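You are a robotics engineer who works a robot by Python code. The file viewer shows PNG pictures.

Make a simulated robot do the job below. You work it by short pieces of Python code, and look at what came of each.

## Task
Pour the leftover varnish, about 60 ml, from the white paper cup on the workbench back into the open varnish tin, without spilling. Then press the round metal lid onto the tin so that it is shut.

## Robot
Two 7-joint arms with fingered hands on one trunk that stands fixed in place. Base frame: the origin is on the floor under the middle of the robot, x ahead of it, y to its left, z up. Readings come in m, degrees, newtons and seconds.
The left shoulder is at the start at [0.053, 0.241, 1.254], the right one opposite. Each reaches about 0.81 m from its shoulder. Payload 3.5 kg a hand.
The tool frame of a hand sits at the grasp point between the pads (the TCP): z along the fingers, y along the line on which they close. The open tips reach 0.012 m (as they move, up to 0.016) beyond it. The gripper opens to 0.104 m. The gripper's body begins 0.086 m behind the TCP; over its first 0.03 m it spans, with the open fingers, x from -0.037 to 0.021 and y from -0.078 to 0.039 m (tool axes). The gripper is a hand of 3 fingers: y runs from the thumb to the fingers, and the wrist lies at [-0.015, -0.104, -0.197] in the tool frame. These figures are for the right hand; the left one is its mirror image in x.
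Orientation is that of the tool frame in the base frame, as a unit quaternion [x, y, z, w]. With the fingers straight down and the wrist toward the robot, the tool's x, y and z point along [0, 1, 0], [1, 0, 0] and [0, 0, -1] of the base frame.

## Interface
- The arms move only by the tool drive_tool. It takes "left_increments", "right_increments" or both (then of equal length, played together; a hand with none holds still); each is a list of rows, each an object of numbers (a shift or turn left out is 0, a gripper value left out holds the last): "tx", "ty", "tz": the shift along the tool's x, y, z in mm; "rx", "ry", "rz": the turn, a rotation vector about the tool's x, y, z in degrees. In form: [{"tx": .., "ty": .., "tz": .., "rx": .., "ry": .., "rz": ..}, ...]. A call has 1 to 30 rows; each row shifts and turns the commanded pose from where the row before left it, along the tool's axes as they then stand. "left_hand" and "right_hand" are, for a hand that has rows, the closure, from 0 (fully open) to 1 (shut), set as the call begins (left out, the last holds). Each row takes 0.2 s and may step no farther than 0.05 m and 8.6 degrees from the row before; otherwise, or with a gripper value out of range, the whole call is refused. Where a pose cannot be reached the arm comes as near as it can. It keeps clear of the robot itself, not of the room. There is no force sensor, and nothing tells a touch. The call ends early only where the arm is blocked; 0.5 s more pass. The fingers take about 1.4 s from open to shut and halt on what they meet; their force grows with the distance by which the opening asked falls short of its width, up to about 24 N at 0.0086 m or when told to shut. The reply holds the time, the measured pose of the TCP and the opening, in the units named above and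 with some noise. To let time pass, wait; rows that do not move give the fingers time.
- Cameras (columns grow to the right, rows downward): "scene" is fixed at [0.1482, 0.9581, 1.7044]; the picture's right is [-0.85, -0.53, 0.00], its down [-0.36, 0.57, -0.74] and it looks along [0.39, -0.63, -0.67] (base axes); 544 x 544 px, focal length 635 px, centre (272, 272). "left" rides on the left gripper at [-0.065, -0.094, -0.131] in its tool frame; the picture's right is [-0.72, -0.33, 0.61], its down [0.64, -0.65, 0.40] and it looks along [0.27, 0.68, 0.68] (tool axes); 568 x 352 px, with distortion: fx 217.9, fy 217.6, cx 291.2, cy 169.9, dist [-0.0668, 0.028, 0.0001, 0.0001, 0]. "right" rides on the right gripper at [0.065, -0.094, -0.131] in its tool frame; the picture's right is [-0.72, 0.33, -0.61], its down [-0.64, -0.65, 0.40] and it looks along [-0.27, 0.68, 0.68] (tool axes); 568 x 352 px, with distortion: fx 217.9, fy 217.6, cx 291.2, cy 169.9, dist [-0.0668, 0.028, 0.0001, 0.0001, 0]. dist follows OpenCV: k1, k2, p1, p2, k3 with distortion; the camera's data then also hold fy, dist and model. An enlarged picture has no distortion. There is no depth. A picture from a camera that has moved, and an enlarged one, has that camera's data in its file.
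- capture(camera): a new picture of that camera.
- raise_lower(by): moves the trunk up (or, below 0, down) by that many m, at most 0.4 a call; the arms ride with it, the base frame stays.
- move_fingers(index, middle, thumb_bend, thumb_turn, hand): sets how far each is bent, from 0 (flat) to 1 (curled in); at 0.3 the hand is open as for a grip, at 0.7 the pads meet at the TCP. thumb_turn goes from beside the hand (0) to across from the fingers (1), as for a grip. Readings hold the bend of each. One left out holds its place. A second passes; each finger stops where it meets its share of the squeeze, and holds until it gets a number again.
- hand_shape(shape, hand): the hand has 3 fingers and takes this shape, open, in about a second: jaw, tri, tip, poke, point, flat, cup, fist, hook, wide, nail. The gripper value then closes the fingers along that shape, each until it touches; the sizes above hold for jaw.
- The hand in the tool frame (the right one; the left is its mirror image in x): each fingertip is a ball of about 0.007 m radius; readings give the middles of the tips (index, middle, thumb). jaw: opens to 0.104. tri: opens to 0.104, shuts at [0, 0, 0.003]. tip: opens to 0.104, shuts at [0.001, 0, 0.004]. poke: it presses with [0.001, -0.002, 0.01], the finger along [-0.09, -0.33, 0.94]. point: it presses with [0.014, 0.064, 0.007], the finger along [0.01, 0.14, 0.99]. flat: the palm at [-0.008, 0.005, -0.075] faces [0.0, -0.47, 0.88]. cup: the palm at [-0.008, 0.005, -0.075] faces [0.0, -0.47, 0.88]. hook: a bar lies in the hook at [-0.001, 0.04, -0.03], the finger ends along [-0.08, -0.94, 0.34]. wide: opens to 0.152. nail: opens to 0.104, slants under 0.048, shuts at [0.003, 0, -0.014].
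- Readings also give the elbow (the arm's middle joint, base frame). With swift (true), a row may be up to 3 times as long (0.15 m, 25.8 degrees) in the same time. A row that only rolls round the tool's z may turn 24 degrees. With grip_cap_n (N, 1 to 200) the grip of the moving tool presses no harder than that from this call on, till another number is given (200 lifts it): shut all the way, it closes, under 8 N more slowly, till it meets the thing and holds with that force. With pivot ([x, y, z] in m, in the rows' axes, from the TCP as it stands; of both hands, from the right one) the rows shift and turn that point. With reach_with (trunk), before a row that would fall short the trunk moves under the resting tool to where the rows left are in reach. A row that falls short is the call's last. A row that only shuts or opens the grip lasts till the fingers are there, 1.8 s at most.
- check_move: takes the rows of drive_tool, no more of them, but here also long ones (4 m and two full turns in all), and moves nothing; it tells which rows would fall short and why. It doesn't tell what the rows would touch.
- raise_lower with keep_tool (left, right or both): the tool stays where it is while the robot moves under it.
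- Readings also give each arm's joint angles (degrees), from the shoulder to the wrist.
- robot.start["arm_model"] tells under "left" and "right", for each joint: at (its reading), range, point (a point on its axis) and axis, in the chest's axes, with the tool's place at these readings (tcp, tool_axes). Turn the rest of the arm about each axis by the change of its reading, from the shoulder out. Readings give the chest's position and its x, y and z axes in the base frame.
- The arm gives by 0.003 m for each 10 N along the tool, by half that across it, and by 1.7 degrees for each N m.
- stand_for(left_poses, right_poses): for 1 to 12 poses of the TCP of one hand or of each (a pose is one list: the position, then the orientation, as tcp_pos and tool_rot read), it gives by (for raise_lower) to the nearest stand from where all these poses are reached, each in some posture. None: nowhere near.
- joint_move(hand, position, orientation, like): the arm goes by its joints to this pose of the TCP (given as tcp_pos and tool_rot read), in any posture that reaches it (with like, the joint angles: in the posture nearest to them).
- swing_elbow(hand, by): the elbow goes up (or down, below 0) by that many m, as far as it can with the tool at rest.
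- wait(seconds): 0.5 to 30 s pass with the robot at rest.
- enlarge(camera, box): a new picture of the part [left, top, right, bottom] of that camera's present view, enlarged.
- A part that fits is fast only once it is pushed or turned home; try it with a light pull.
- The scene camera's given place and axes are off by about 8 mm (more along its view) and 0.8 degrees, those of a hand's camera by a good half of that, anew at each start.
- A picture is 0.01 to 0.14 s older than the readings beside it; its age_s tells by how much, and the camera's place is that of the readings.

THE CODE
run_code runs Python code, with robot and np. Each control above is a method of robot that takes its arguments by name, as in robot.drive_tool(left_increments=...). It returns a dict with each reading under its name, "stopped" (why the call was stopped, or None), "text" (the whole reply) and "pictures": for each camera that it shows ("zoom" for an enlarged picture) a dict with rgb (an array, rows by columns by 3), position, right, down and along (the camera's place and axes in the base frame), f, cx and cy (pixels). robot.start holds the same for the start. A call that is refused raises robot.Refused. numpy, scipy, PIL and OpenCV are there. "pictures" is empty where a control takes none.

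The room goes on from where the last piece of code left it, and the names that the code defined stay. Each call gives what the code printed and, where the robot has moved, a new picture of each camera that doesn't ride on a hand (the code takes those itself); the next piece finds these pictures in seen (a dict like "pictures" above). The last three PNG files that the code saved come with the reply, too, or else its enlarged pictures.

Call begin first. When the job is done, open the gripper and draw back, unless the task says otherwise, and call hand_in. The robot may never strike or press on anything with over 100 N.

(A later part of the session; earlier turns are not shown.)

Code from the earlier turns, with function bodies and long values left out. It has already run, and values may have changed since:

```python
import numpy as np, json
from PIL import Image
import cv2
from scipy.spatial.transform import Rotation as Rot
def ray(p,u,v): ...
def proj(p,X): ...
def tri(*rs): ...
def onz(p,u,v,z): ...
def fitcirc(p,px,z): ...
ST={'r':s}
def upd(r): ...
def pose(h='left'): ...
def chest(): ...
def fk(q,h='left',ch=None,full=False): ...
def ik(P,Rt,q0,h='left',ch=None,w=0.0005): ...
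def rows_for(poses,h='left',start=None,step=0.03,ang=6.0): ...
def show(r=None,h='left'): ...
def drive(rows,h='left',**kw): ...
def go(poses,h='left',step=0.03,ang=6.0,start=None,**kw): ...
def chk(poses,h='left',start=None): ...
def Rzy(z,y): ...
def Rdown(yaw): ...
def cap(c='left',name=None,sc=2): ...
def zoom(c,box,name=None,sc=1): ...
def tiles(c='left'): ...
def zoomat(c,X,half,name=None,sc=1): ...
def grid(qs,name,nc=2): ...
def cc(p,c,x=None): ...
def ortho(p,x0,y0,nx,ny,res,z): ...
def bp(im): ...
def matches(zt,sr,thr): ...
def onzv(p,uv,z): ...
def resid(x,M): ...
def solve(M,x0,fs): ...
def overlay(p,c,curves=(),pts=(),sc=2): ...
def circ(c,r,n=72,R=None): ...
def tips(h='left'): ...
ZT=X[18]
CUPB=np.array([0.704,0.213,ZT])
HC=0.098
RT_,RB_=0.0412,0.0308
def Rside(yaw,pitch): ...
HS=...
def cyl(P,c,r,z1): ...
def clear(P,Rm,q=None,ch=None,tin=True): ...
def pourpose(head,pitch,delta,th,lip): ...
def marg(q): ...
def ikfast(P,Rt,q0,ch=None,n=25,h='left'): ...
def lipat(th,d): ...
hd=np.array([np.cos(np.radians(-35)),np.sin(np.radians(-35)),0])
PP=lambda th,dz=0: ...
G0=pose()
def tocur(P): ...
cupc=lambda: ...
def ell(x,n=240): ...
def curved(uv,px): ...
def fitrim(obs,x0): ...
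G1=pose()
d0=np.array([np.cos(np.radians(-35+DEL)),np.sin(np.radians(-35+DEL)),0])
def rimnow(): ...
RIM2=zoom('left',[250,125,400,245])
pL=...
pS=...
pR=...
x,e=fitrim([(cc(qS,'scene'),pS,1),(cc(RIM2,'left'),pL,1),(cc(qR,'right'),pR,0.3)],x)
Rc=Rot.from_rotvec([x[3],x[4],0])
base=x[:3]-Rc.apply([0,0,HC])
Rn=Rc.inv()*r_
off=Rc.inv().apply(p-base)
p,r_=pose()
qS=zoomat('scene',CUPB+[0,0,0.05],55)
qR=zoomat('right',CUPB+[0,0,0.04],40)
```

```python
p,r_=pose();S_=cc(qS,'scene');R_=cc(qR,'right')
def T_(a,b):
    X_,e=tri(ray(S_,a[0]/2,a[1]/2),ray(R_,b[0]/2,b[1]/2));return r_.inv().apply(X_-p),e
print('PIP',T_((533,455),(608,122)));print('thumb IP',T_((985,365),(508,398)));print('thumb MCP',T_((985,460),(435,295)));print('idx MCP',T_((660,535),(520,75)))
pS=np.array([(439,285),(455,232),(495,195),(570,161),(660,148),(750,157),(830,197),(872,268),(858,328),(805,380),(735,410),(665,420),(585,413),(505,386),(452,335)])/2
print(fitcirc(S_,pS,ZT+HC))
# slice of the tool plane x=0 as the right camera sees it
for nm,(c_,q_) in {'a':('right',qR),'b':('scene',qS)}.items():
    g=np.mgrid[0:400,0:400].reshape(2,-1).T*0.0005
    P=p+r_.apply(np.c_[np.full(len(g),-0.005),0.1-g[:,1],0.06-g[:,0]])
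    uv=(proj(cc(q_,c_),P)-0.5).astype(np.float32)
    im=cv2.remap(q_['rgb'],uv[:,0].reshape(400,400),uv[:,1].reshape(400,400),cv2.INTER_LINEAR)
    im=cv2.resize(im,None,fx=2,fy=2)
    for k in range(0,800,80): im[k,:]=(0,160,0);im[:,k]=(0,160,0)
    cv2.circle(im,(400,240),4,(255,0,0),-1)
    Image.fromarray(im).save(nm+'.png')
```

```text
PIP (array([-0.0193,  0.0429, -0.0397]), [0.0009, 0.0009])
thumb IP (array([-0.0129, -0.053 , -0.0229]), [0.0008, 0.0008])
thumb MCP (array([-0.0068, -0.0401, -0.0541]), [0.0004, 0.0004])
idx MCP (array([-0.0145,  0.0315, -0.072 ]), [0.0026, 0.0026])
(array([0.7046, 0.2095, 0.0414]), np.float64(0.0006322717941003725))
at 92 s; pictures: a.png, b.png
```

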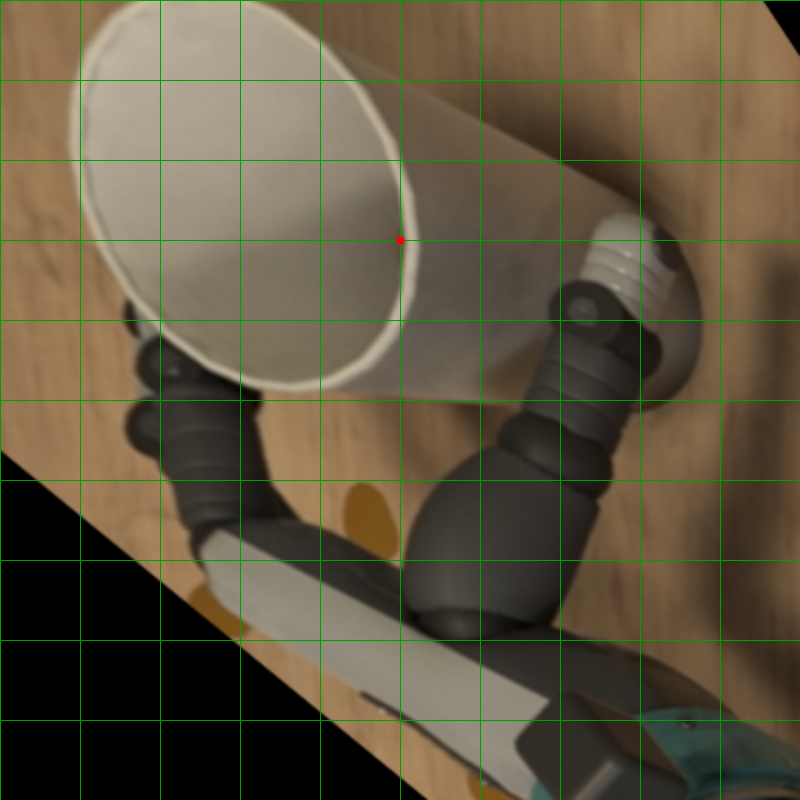

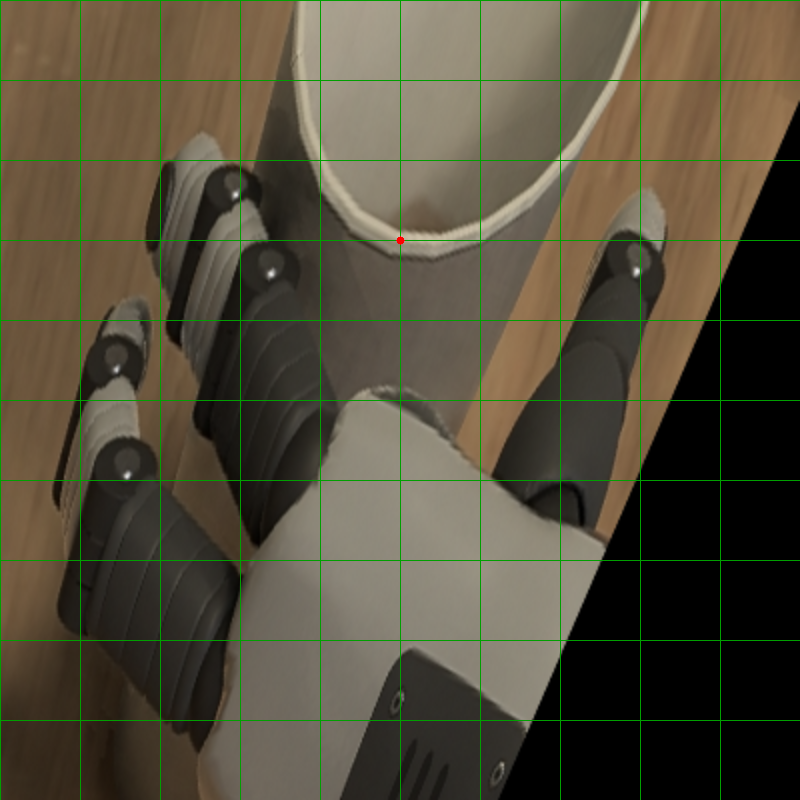

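```python
CUP0=CUPB.copy();CUPB=np.array([0.7046,0.2097,ZT])
RG=Rside(-35,15);ylat=RG.apply([0,1,0])
go([(CUPB+[0,0,0.052]+0.003*hd,RG)],step=0.004,ang=2)
go([(CUPB+[0,0,0.052]+0.016*hd,RG)],step=0.003)
upd(robot.wait(seconds=0.5));p,r_=pose();print((p-CUPB)@hd,(p-CUPB)@ylat,p[2]-ZT)
qS=zoomat('scene',CUPB+[0,0,0.05],55)
Image.fromarray(overlay(qS,'scene',[circ(CUPB,RB_),circ(CUPB+[0,0,HC],RT_)])).save('b.png')
qR=zoomat('right',CUPB+[0,0,0.04],40)
Image.fromarray(overlay(qR,'right',[circ(CUPB,RB_),circ(CUPB+[0,0,HC],RT_)])).save('c.png')
qL=zoom('left',[170,110,400,300])
Image.fromarray(overlay(qL,'left',[circ(CUPB,RB_),circ(CUPB+[0,0,HC],RT_)])).save('a.png')
```

```text
err mm [ 0.2425  1.0207 -2.0866] deg 0.39
t 92.8 stop None pos [0.7073, 0.209, 0.9326] rot [0.237, 0.759, -0.182, 0.579] gap 0.0981 q [31.5, 5.2, -10.2, 65.2, -29.2, -16.4, 120.1] elb [0.2106, 0.2646, 0.9978] chest [0.0324, -0.0004, 1.2563]
err mm [-0.6064  0.0772  1.0134] deg 0.47
t 94.2 stop None pos [0.7171, 0.2006, 0.9357] rot [0.238, 0.756, -0.187, 0.58] gap 0.0981 q [33.9, 3.6, -9.3, 61.5, -30.5, -14.7, 120.1] elb [0.2189, 0.2564, 1.0035] chest [0.0324, -0.0004, 1.2563]
0.015516303768041978 -0.0003664933530706624 0.05321344579816034
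at 95 s; pictures: scene, b.png, c.png, a.png
```

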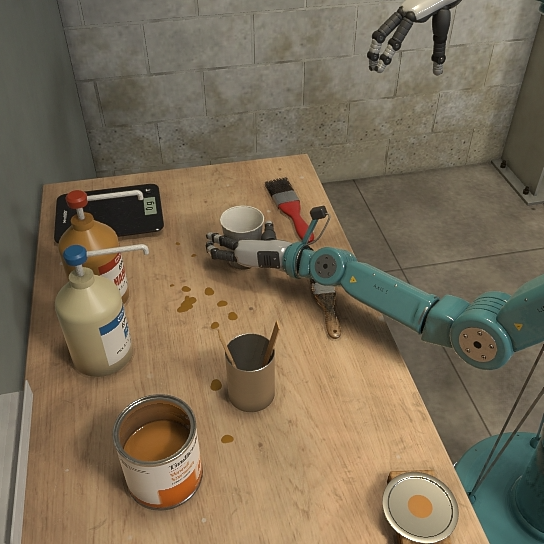

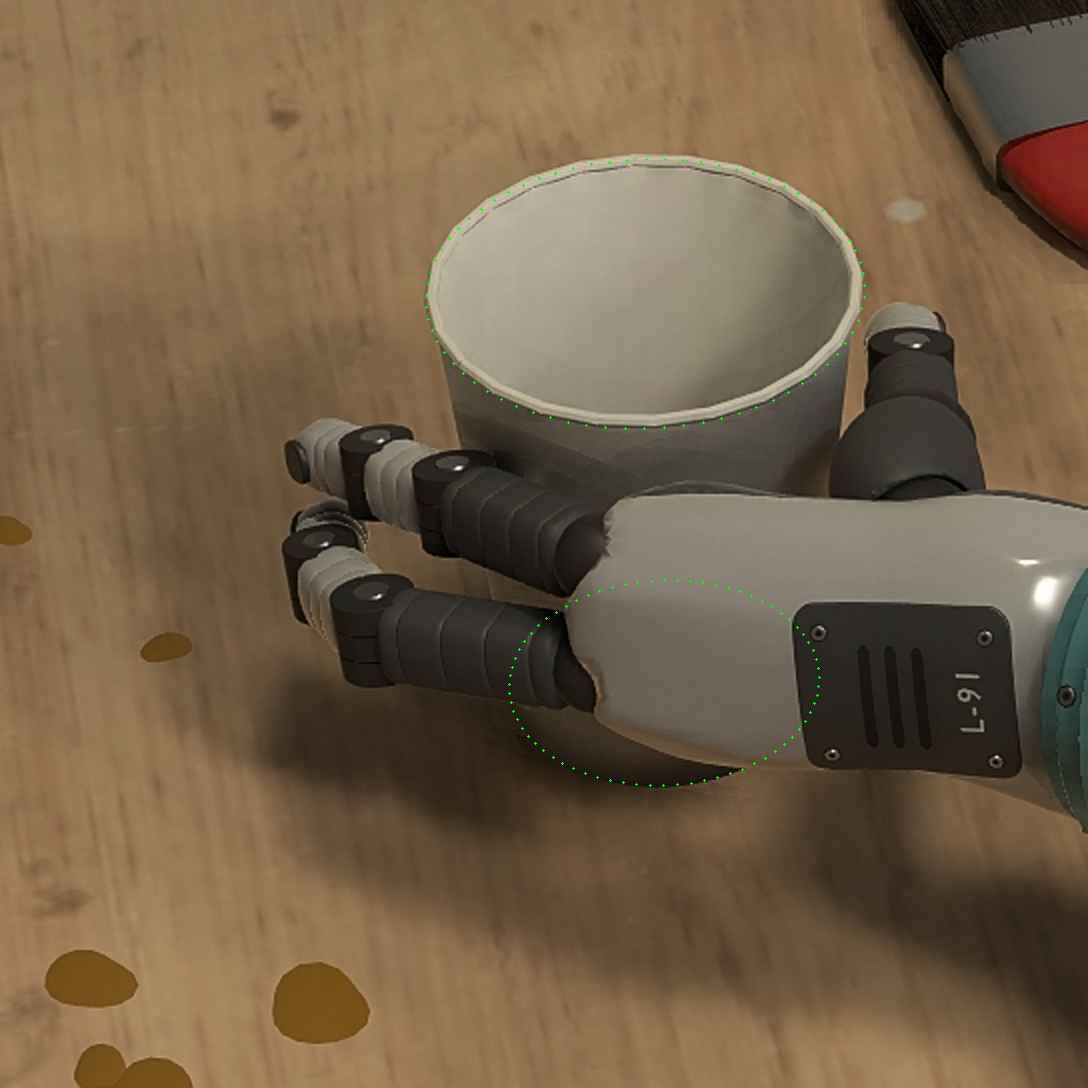

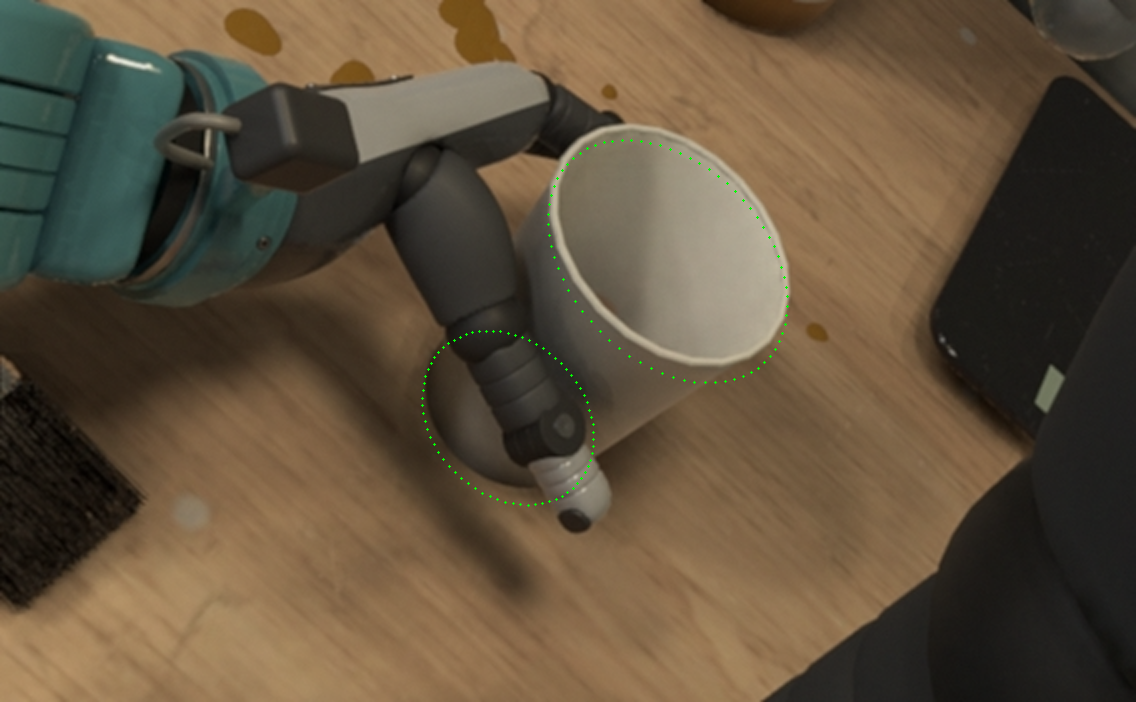

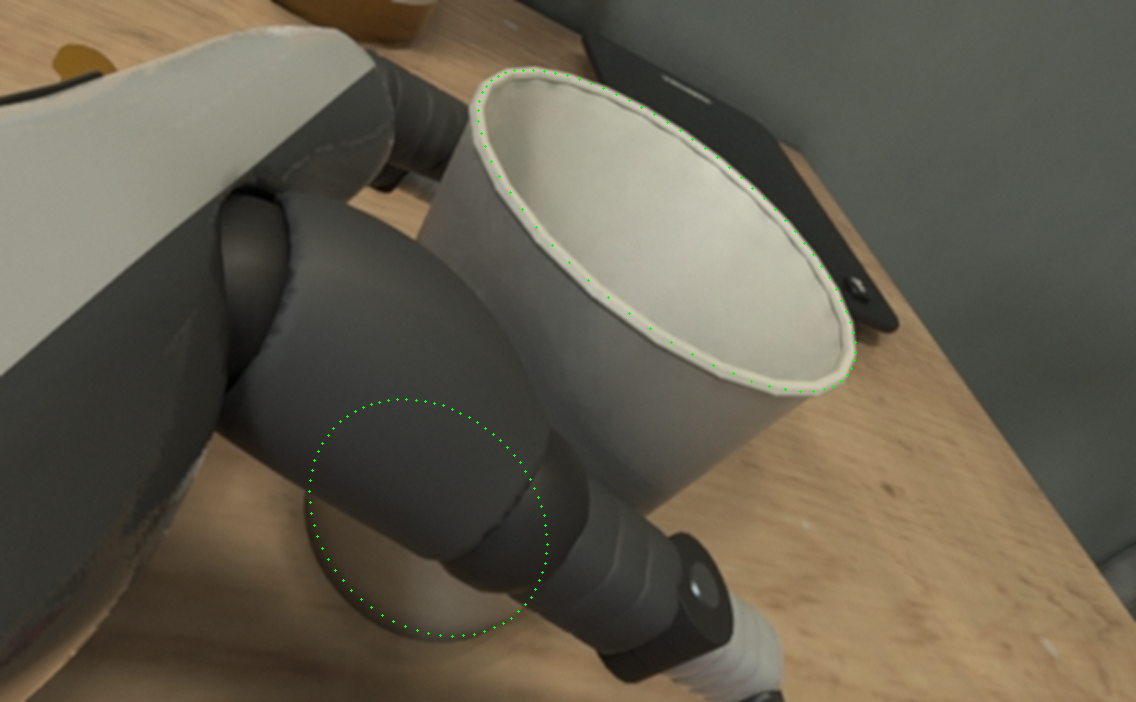

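```python
drive([{'tz':1.5*np.cos(np.radians(15)),'tx':-1.5*np.sin(np.radians(15))}]*2)
r=upd(robot.drive_tool(left_increments=[{'tx':0}],left_hand=1.0,grip_cap_n=5));show();print(r['left_fingertips'],r['left_bend'])
r=upd(robot.wait(seconds=1.0));show();print(r['left_fingertips'],r['left_bend'])
p,r_=pose();print((p-CUPB)@hd,(p-CUPB)@ylat,p[2]-ZT)
qS=zoomat('scene',CUPB+[0,0,0.05],55)
Image.fromarray(overlay(qS,'scene',[circ(CUPB,RB_),circ(CUPB+[0,0,HC],RT_)])).save('b.png')
qR=zoomat('right',CUPB+[0,0,0.04],40,'c',2)
qL=zoom('left',[170,110,400,300])
Image.fromarray(overlay(qL,'left',[circ(CUPB,RB_),circ(CUPB+[0,0,HC],RT_)])).save('a.png')
```

```text
t 96.6 stop None pos [0.7195, 0.198, 0.9352] rot [0.238, 0.756, -0.185, 0.581] gap 0.0792 q [34.5, 2.8, -8.6, 60.3, -31.4, -14.1, 120.1] elb [0.2271, 0.251, 1.0078] chest [0.0324, -0.0004, 1.2563]
[[-0.0058, 0.0551, 0.0039], [0.0113, 0.0449, 0.0049], [-0.0004, -0.0439, 0.0032]] [0.32, 0.41, 0.43, 0.99]
t 97.6 stop None pos [0.7197, 0.1982, 0.9351] rot [0.238, 0.756, -0.185, 0.58] gap 0.072 q [34.5, 2.9, -8.6, 60.3, -31.4, -14.1, 120.1] elb [0.2271, 0.251, 1.0078] chest [0.0325, -0.0003, 1.2563]
[[-0.0058, 0.0551, 0.0039], [0.0112, 0.0301, 0.0043], [-0.0004, -0.0439, 0.0032]] [0.32, 0.52, 0.43, 0.99]
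0.018965324886800812 -0.0007592443204226176 0.05241344579816043
at 98 s; pictures: scene, b.png, c.png, a.png
```

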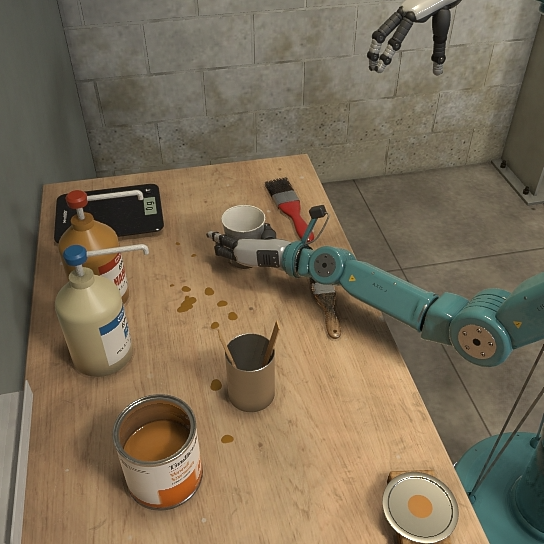

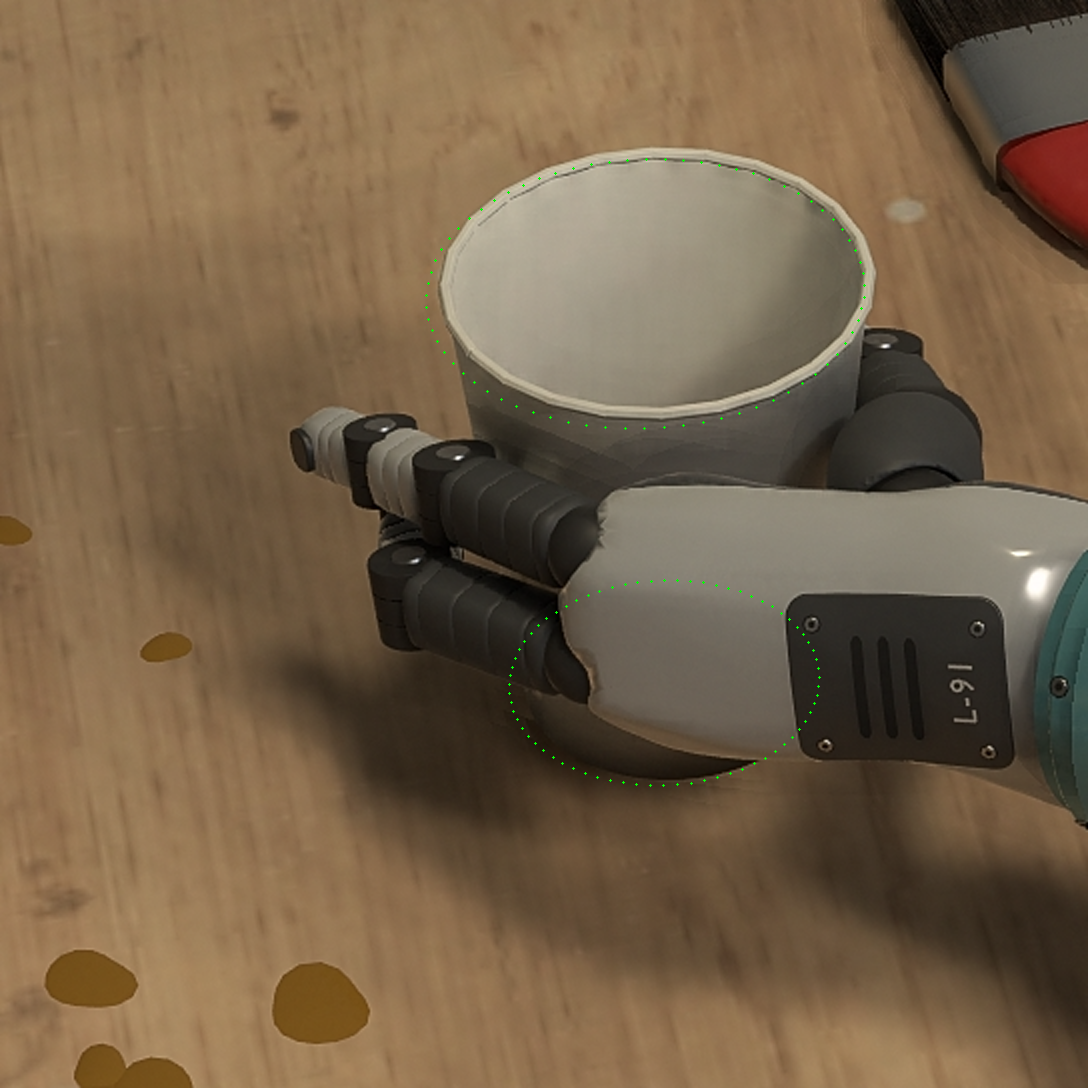

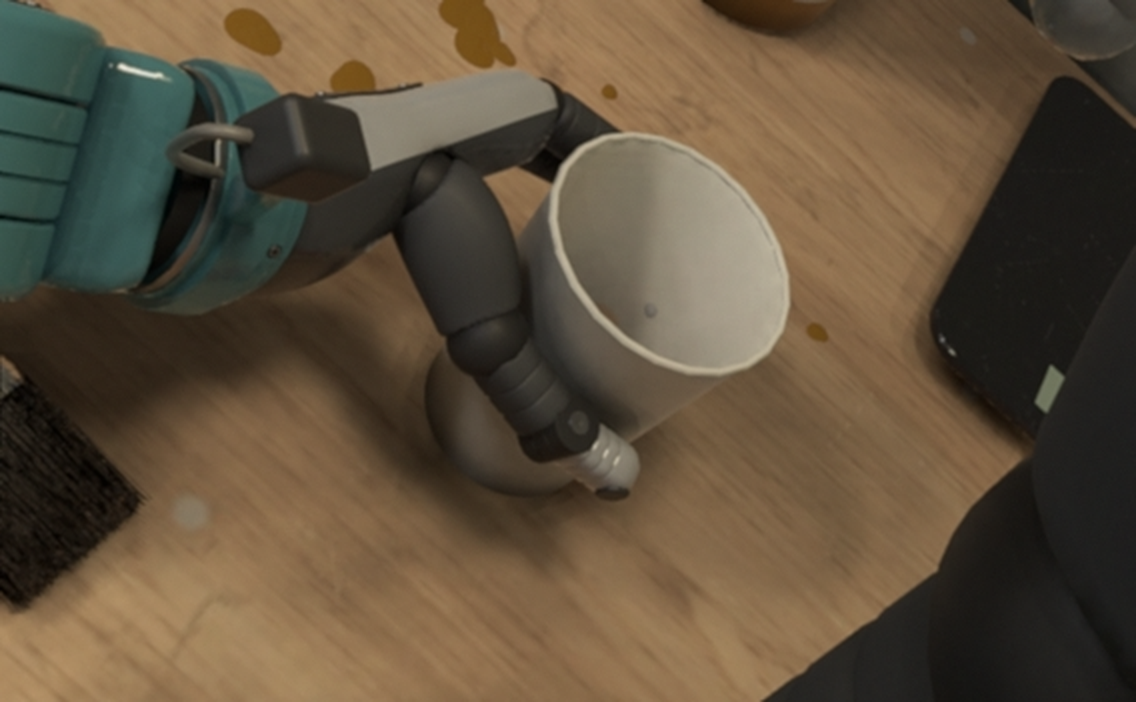

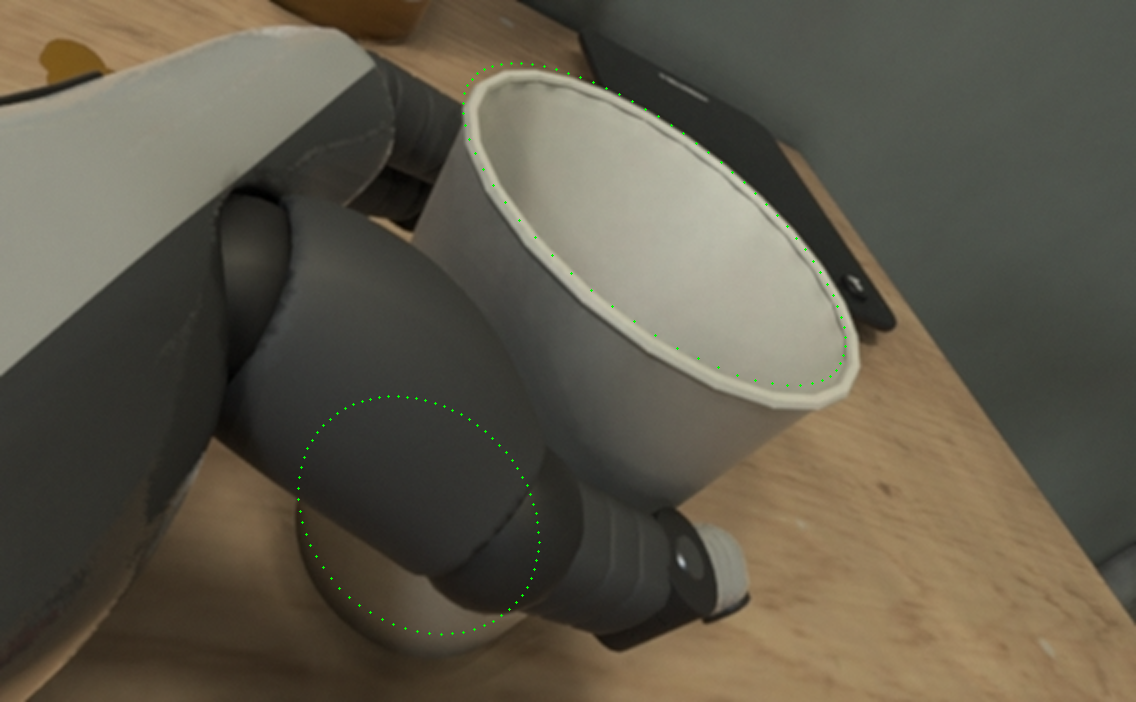

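```python
r=upd(robot.wait(seconds=1.0));show();print(r['left_fingertips'],r['left_bend'])
G0=pose();BX=[230,120,400,250]
A0=zoom('left',BX)
qS=zoomat('scene',CUPB+[0,0,0.05],55)
go([(G0[0]+[0,0,0.02],G0[1])],step=0.004)
upd(robot.wait(seconds=1.0));print(ST['r']['left_fingertips'],ST['r']['left_bend'])
A1=zoom('left',BX)
grid([A0,A1],'a')
Image.fromarray(overlay(qS,'scene',[circ(CUPB,RB_),circ(CUPB+[0,0,HC],RT_)])).save('b.png')
qR=zoomat('right',CUPB+[0,0,0.04],40,'c',2)
```

```text
t 98.6 stop None pos [0.7196, 0.1981, 0.9352] rot [0.238, 0.756, -0.185, 0.58] gap 0.0633 q [34.5, 2.8, -8.6, 60.3, -31.4, -14.0, 120.1] elb [0.2271, 0.251, 1.0078] chest [0.0324, -0.0004, 1.2563]
[[-0.0063, 0.0479, 0.0049], [0.0112, 0.0289, 0.0035], [0.0001, -0.0372, 0.0029]] [0.37, 0.53, 0.48, 1.0]
err mm [1.8 1.6 0.1] deg 0.12
t 99.9 stop None pos [0.7214, 0.1997, 0.9553] rot [0.239, 0.757, -0.185, 0.58] gap 0.0609 q [34.5, 5.4, -12.1, 65.2, -26.0, -18.9, 118.4] elb [0.2235, 0.2627, 1.0059] chest [0.0325, -0.0003, 1.2563]
[[-0.0064, 0.0458, 0.0049], [0.0112, 0.0274, 0.0036], [-0.0015, -0.0351, 0.0025]] [0.39, 0.55, 0.49, 1.0]
at 101 s; pictures: scene, a.png, b.png, c.png
```

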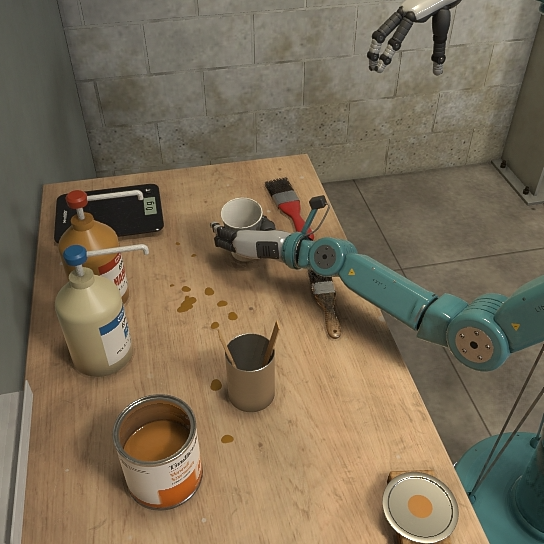

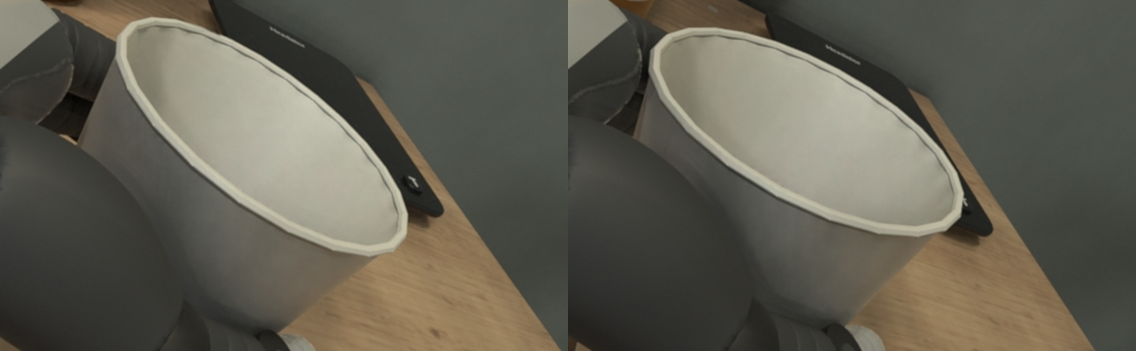

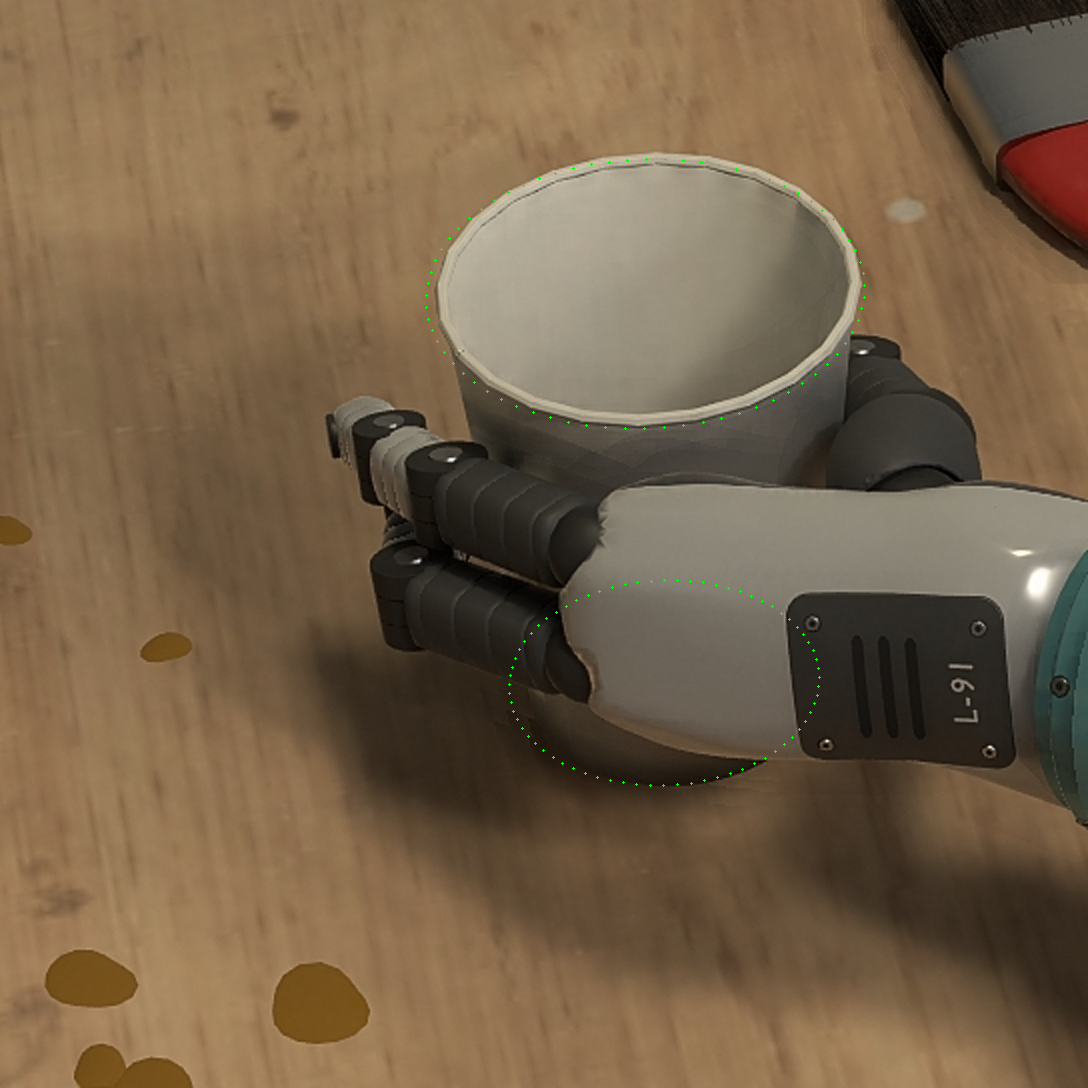

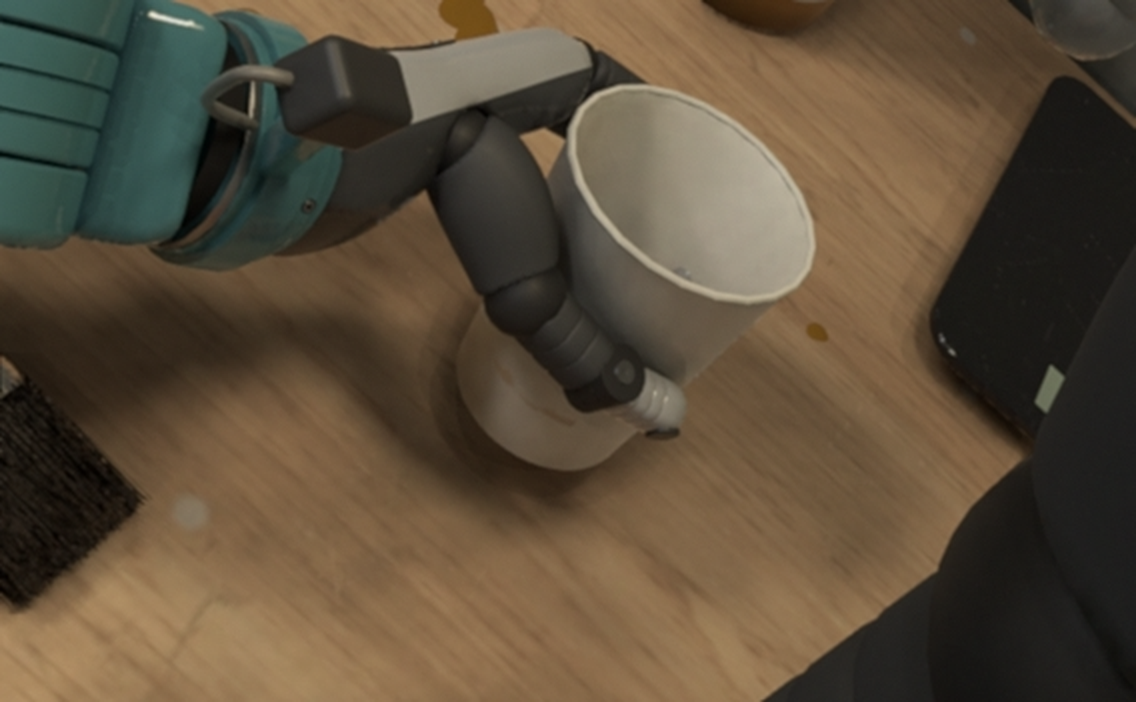

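```python
upd(robot.wait(seconds=2.0));print(ST['r']['left_fingertips'],ST['r']['left_bend'])
A2=zoom('left',BX)
G1=pose()
G2=(G1[0]+[-0.01,0.01,0.04],G1[1])
go([G2],step=0.01)
go([(G2[0],Rot.from_rotvec(np.cross([0,0,1],d0)*np.radians(50))*G1[1])],step=0.01,ang=3)
upd(robot.wait(seconds=2.0));print(ST['r']['left_fingertips'],ST['r']['left_bend'])
A3=zoom('left',BX)
q=zoomat('right',pose()[0],45,'c',2)
go([G2],step=0.01,ang=3)
upd(robot.wait(seconds=1.0));print(ST['r']['left_fingertips'],ST['r']['left_bend'])
A4=zoom('left',BX)
grid([A1,A2,A3,A4],'a')
```

```text
[[-0.0064, 0.0458, 0.0049], [0.0112, 0.0274, 0.0036], [0.0, -0.0351, 0.0028]] [0.39, 0.55, 0.49, 1.0]
err mm [-1.8 -0.4  0. ] deg 0.12
t 104.3 stop None pos [0.71, 0.2089, 0.9955] rot [0.238, 0.757, -0.186, 0.58] gap 0.059 q [33.6, 11.4, -16.8, 76.7, -17.2, -28.4, 116.4] elb [0.2177, 0.2925, 1.0036] chest [0.0329, 0.0007, 1.256]
err mm [1.7 0.6 0.4] deg 0.33
t 108.2 stop None pos [0.7135, 0.2099, 0.9959] rot [0.466, 0.75, 0.159, 0.441] gap 0.059 q [36.6, 13.1, -26.9, 75.4, -46.2, -34.0, 99.9] elb [0.2303, 0.2938, 1.0133] chest [0.0331, 0.0007, 1.256]
[[-0.0056, 0.0446, 0.0051], [0.0111, 0.0254, 0.0045], [0.0, -0.0351, 0.0028]] [0.4, 0.55, 0.49, 1.0]
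err mm [-2.2 -0.1  0.2] deg 0.23
t 113.8 stop None pos [0.7096, 0.2092, 0.9957] rot [0.237, 0.756, -0.185, 0.582] gap 0.0577 q [33.5, 10.8, -16.0, 76.5, -17.5, -28.1, 115.9] elb [0.2168, 0.2891, 1.0041] chest [0.0332, 0.0007, 1.2558]
[[-0.0056, 0.0446, 0.0051], [0.0112, 0.0269, 0.0054], [0.0005, -0.0345, 0.0022]] [0.4, 0.55, 0.49, 1.0]
at 115 s; pictures: scene, c.png, a.png
```

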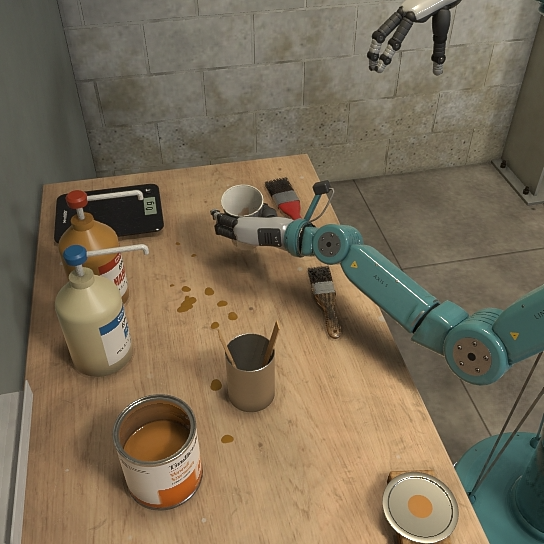

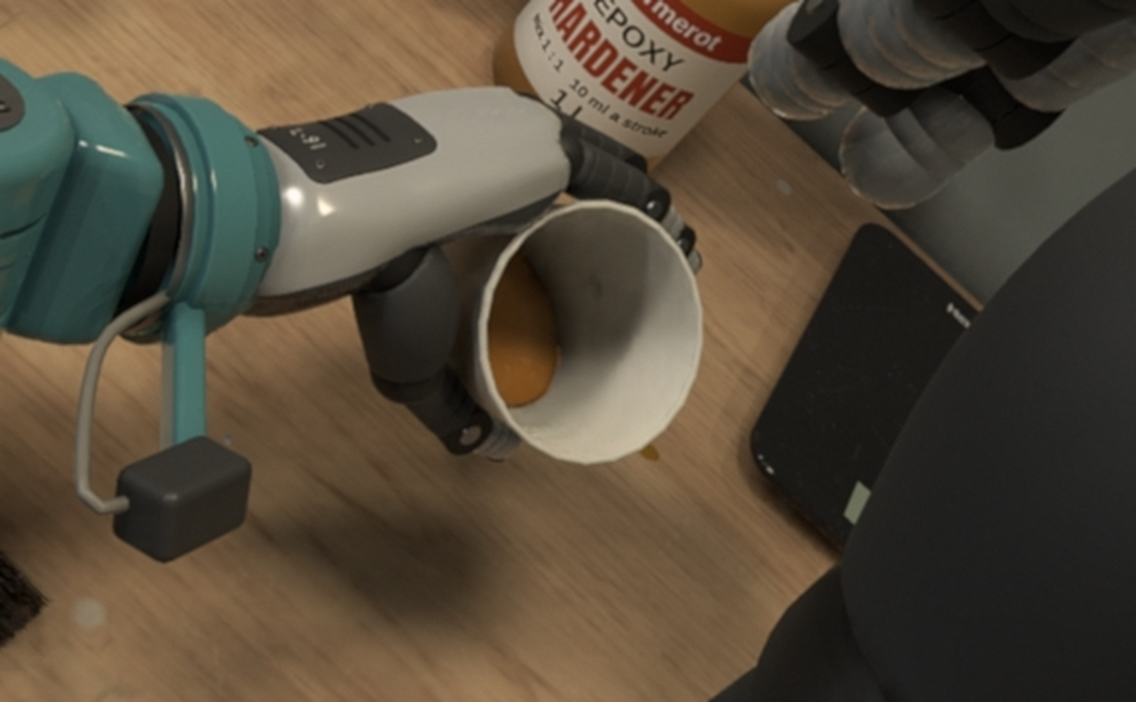

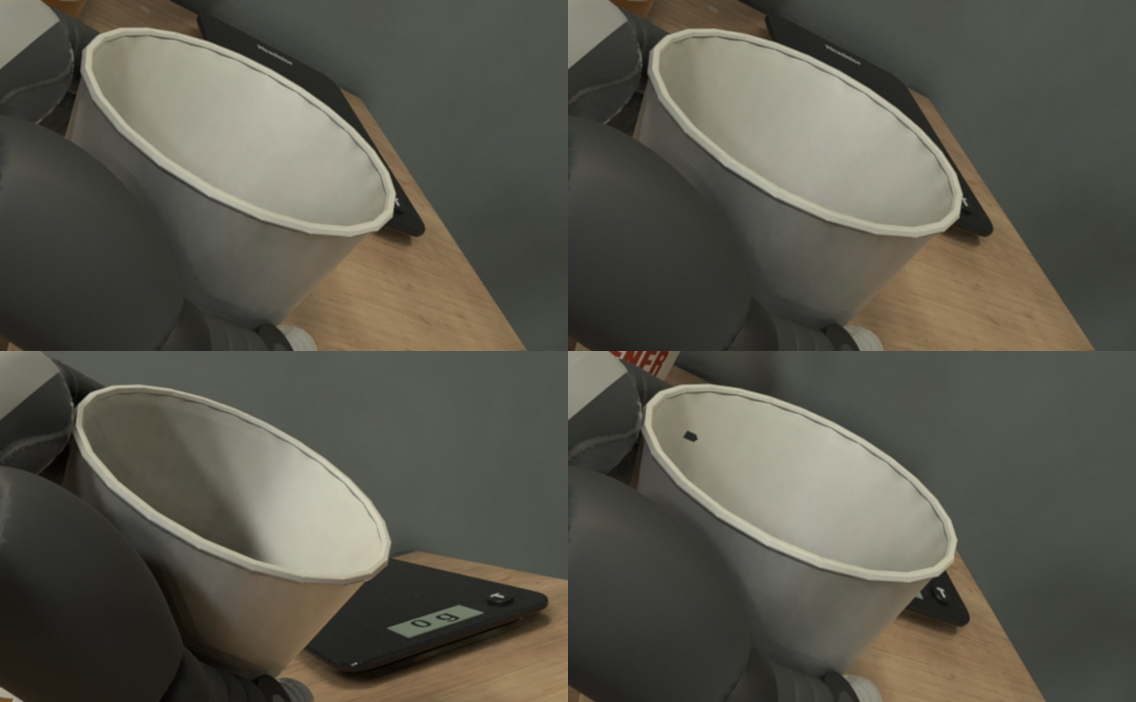

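```python
qS=zoomat('scene',pose()[0]+[0,0,0.01],45,'b',2)
qL=zoom('left',BX,'a',2)
qR=zoomat('right',pose()[0],40,'c',2)
```

```text
at 115 s; pictures: b.png, a.png, c.png
```

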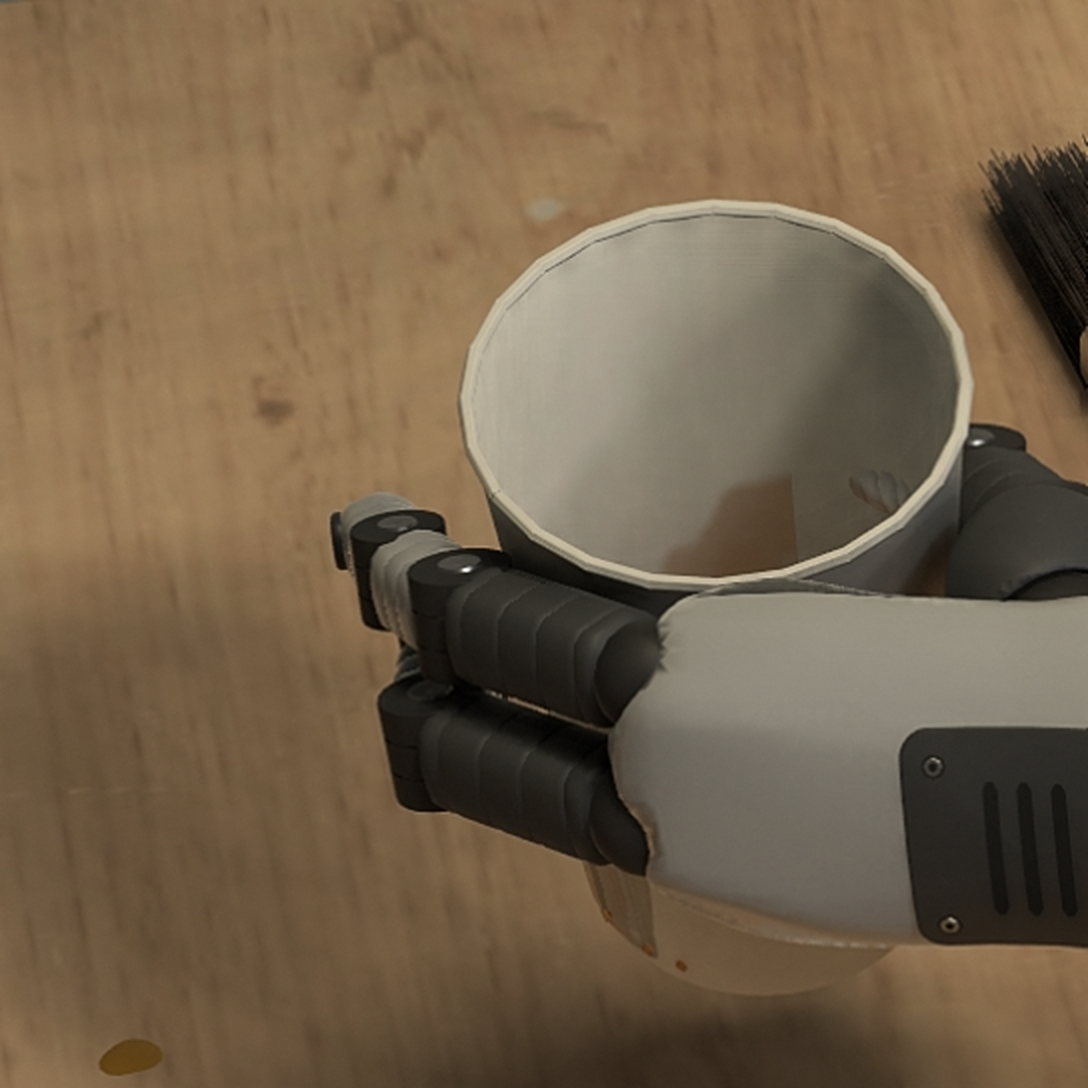

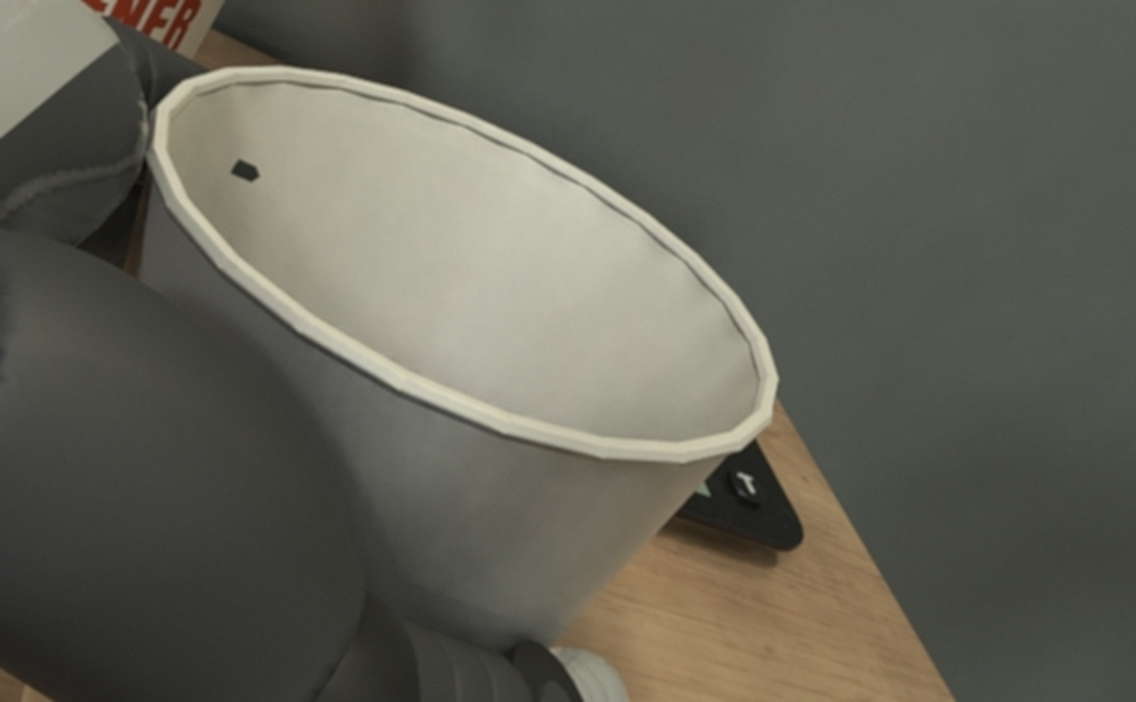

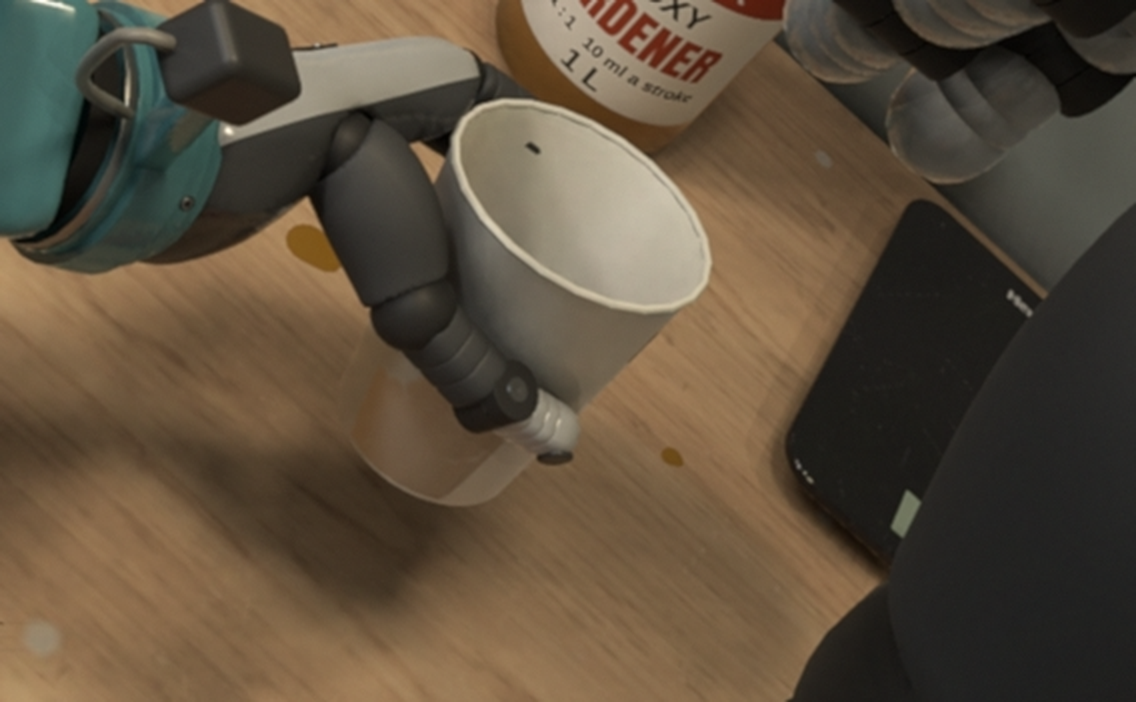

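```python
pS=np.array([(458,405),(468,350),(495,302),(540,258),(592,227),(650,206),(715,199),(780,205),(840,221),(895,250),(935,288),(962,335),(973,385),(964,440),(942,488),(897,532),(845,565),(783,583),(715,590),(650,586),(590,568),(538,541),(495,505),(468,455)])/2
pL=np.array([(148,155),(155,105),(182,80),(225,67),(280,65),(340,74),(410,90),(530,140),(650,213),(740,298),(768,342),(779,382),(772,420),(740,452),(685,464),(605,459),(505,436),(400,394),(300,337),(222,275),(170,212)])/2
x,e=fitrim([(cc(qS,'scene'),pS,1),(cc(qL,'left'),pL,1)],np.r_[0.69,0.225,1.04,-0.1,-0.1,0.042,0.04,np.radians(-35)])
print(x,e,np.degrees(x[3:5]))
p,r_=pose();Rc=Rot.from_rotvec([x[3],x[4],0]);cT=r_.inv().apply(x[:3]-p);aT=r_.inv().apply(Rc.apply([0,0,1]));print(cT,aT)
ET=r_.inv().apply(ell(x,72)-p)
def cupnow():
    p,r=pose();a=r.apply(aT);c=p+r.apply(cT);Ra=Rot.align_vectors([a],[[0,0,1]])[0]
    return [p+r.apply(ET),circ(c-a*HC,RB_,R=Ra)]
Image.fromarray(overlay(qS,'scene',cupnow())).save('b.png')
Image.fromarray(overlay(qR,'right',cupnow())).save('c.png')
def Rup(head):
    zz=np.array([0,0,1.]);zz=zz-aT*(zz@aT);zz/=np.linalg.norm(zz)
    h=np.array([np.cos(np.radians(head)),np.sin(np.radians(head)),0])
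    return Rot.from_matrix(np.c_[h,np.cross([0,0,1],h),[0,0,1]]@np.c_[zz,np.cross(aT,zz),aT].T)
def pp2(head,delta,th,dz=0):
    a=np.radians(head+delta);d=np.array([np.cos(a),np.sin(a),0]);R0=Rup(head)
    lipT=cT+R0.inv().apply(d)*0.0405
    R=Rot.from_rotvec(np.cross([0,0,1],d)*np.radians(th))*R0
    return lipat(th,d)+[0,0,dz]-R.apply(lipT),R
HS[:6]=[[0,0.04,0.003,0.013],[0.003,0.045,-0.02,0.018],[0.005,0.04,-0.05,0.022],[0.005,0.02,-0.085,0.03],[0,-0.036,0.002,0.010],[0,-0.044,-0.02,0.012]]
ch=chest()
for head in (-25,-18,-10):
  for delta in (-70,-60,-50):
    q=np.array([8,58,28,70,74,-33,52.]);mm=999;C={};em=0;Q=[]
    for th in (0,20,40,60,70,80,90,105,120,130):
        P,R=pp2(head,delta,th);Rm=R.as_matrix()
        q,e=ikfast(P,Rm,q,ch,n=20 if th==0 else 10);Q.append(q)
        for k,v in clear(P,Rm,q,ch).items(): C[k]=min(C.get(k,9),round(v,3))
        mm=min(mm,marg(q));em=max(em,e)
    print(head,delta,round(mm),round(em,4),{k:v for k,v in C.items() if v<0.08},Q[0].round(0),Q[-1].round(0))
```

```text
[ 0.6902  0.2261  1.0392 -0.1073 -0.063   0.0423  0.0377 -0.7701] 1.4080186834335529 [-6.1498 -3.6069]
[-0.0351  0.0026 -0.036 ] [-0.9291  0.0492 -0.3665]
-25 -70 17 0.0 {'table': 0.06, 'wall': 0.062, 'shelf': 0.075, 'lid': 0.063, 'tin': 0.007} [ 24.  55.  20.  56.  84. -36.  28.] [  42.   30.   66.   44.   93.  -74. -155.]
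-25 -60 30 0.0 {'table': 0.072, 'wall': 0.069, 'shelf': 0.075, 'lid': 0.047, 'tin': 0.006} [ 21.  55.  23.  59.  84. -36.  29.] [  30.   22.   53.   71.   92.  -45. -142.]
-25 -50 59 0.0 {'wall': 0.078, 'pot': 0.055, 'shelf': 0.076, 'lid': 0.056, 'tin': 0.007} [ 17.  55.  25.  61.  84. -36.  30.] [ 11.  37.  23.  84.  -8.  -8. -16.]
-18 -70 52 0.0 {'table': 0.06, 'wall': 0.067, 'shelf': 0.077, 'lid': 0.077, 'tin': 0.007} [ 16.  56.  20.  66.  69. -28.  51.] [ 16.  61. -14.  55.  37.  46. -22.]
-18 -60 63 0.0 {'table': 0.076, 'wall': 0.075, 'pot': 0.065, 'shelf': 0.078, 'lid': 0.057, 'tin': 0.006} [ 13.  55.  23.  68.  68. -29.  52.] [ 10.  40.  23.  76.  -6.  12. -11.]
-18 -50 58 0.0 {'pot': 0.038, 'lid': 0.06, 'tin': 0.007} [  9.  55.  26.  71.  67. -29.  53.] [ 12.  39.  17.  86. -41. -19.  18.]
-10 -70 59 0.0 {'table': 0.06, 'wall': 0.074, 'pot': 0.063, 'lid': 0.043, 'tin': 0.007} [ 13.  52.  24.  74.  42. -30.  76.] [ 18.  36.  30.  63. -28.  34.   5.]
-10 -60 52 0.0 {'table': 0.065, 'pot': 0.047, 'lid': 0.039, 'tin': 0.006} [ 10.  51.  26.  77.  41. -30.  76.] [ 16.  29.  31.  80. -52.   7.  18.]
-10 -50 58 0.0 {'pot': 0.02, 'tin': 0.007} [  7.  51.  28.  80.  41. -31.  77.] [ 13.  50.  -0.  86. -47. -40.  38.]
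at 115 s; pictures: b.png, c.png
```

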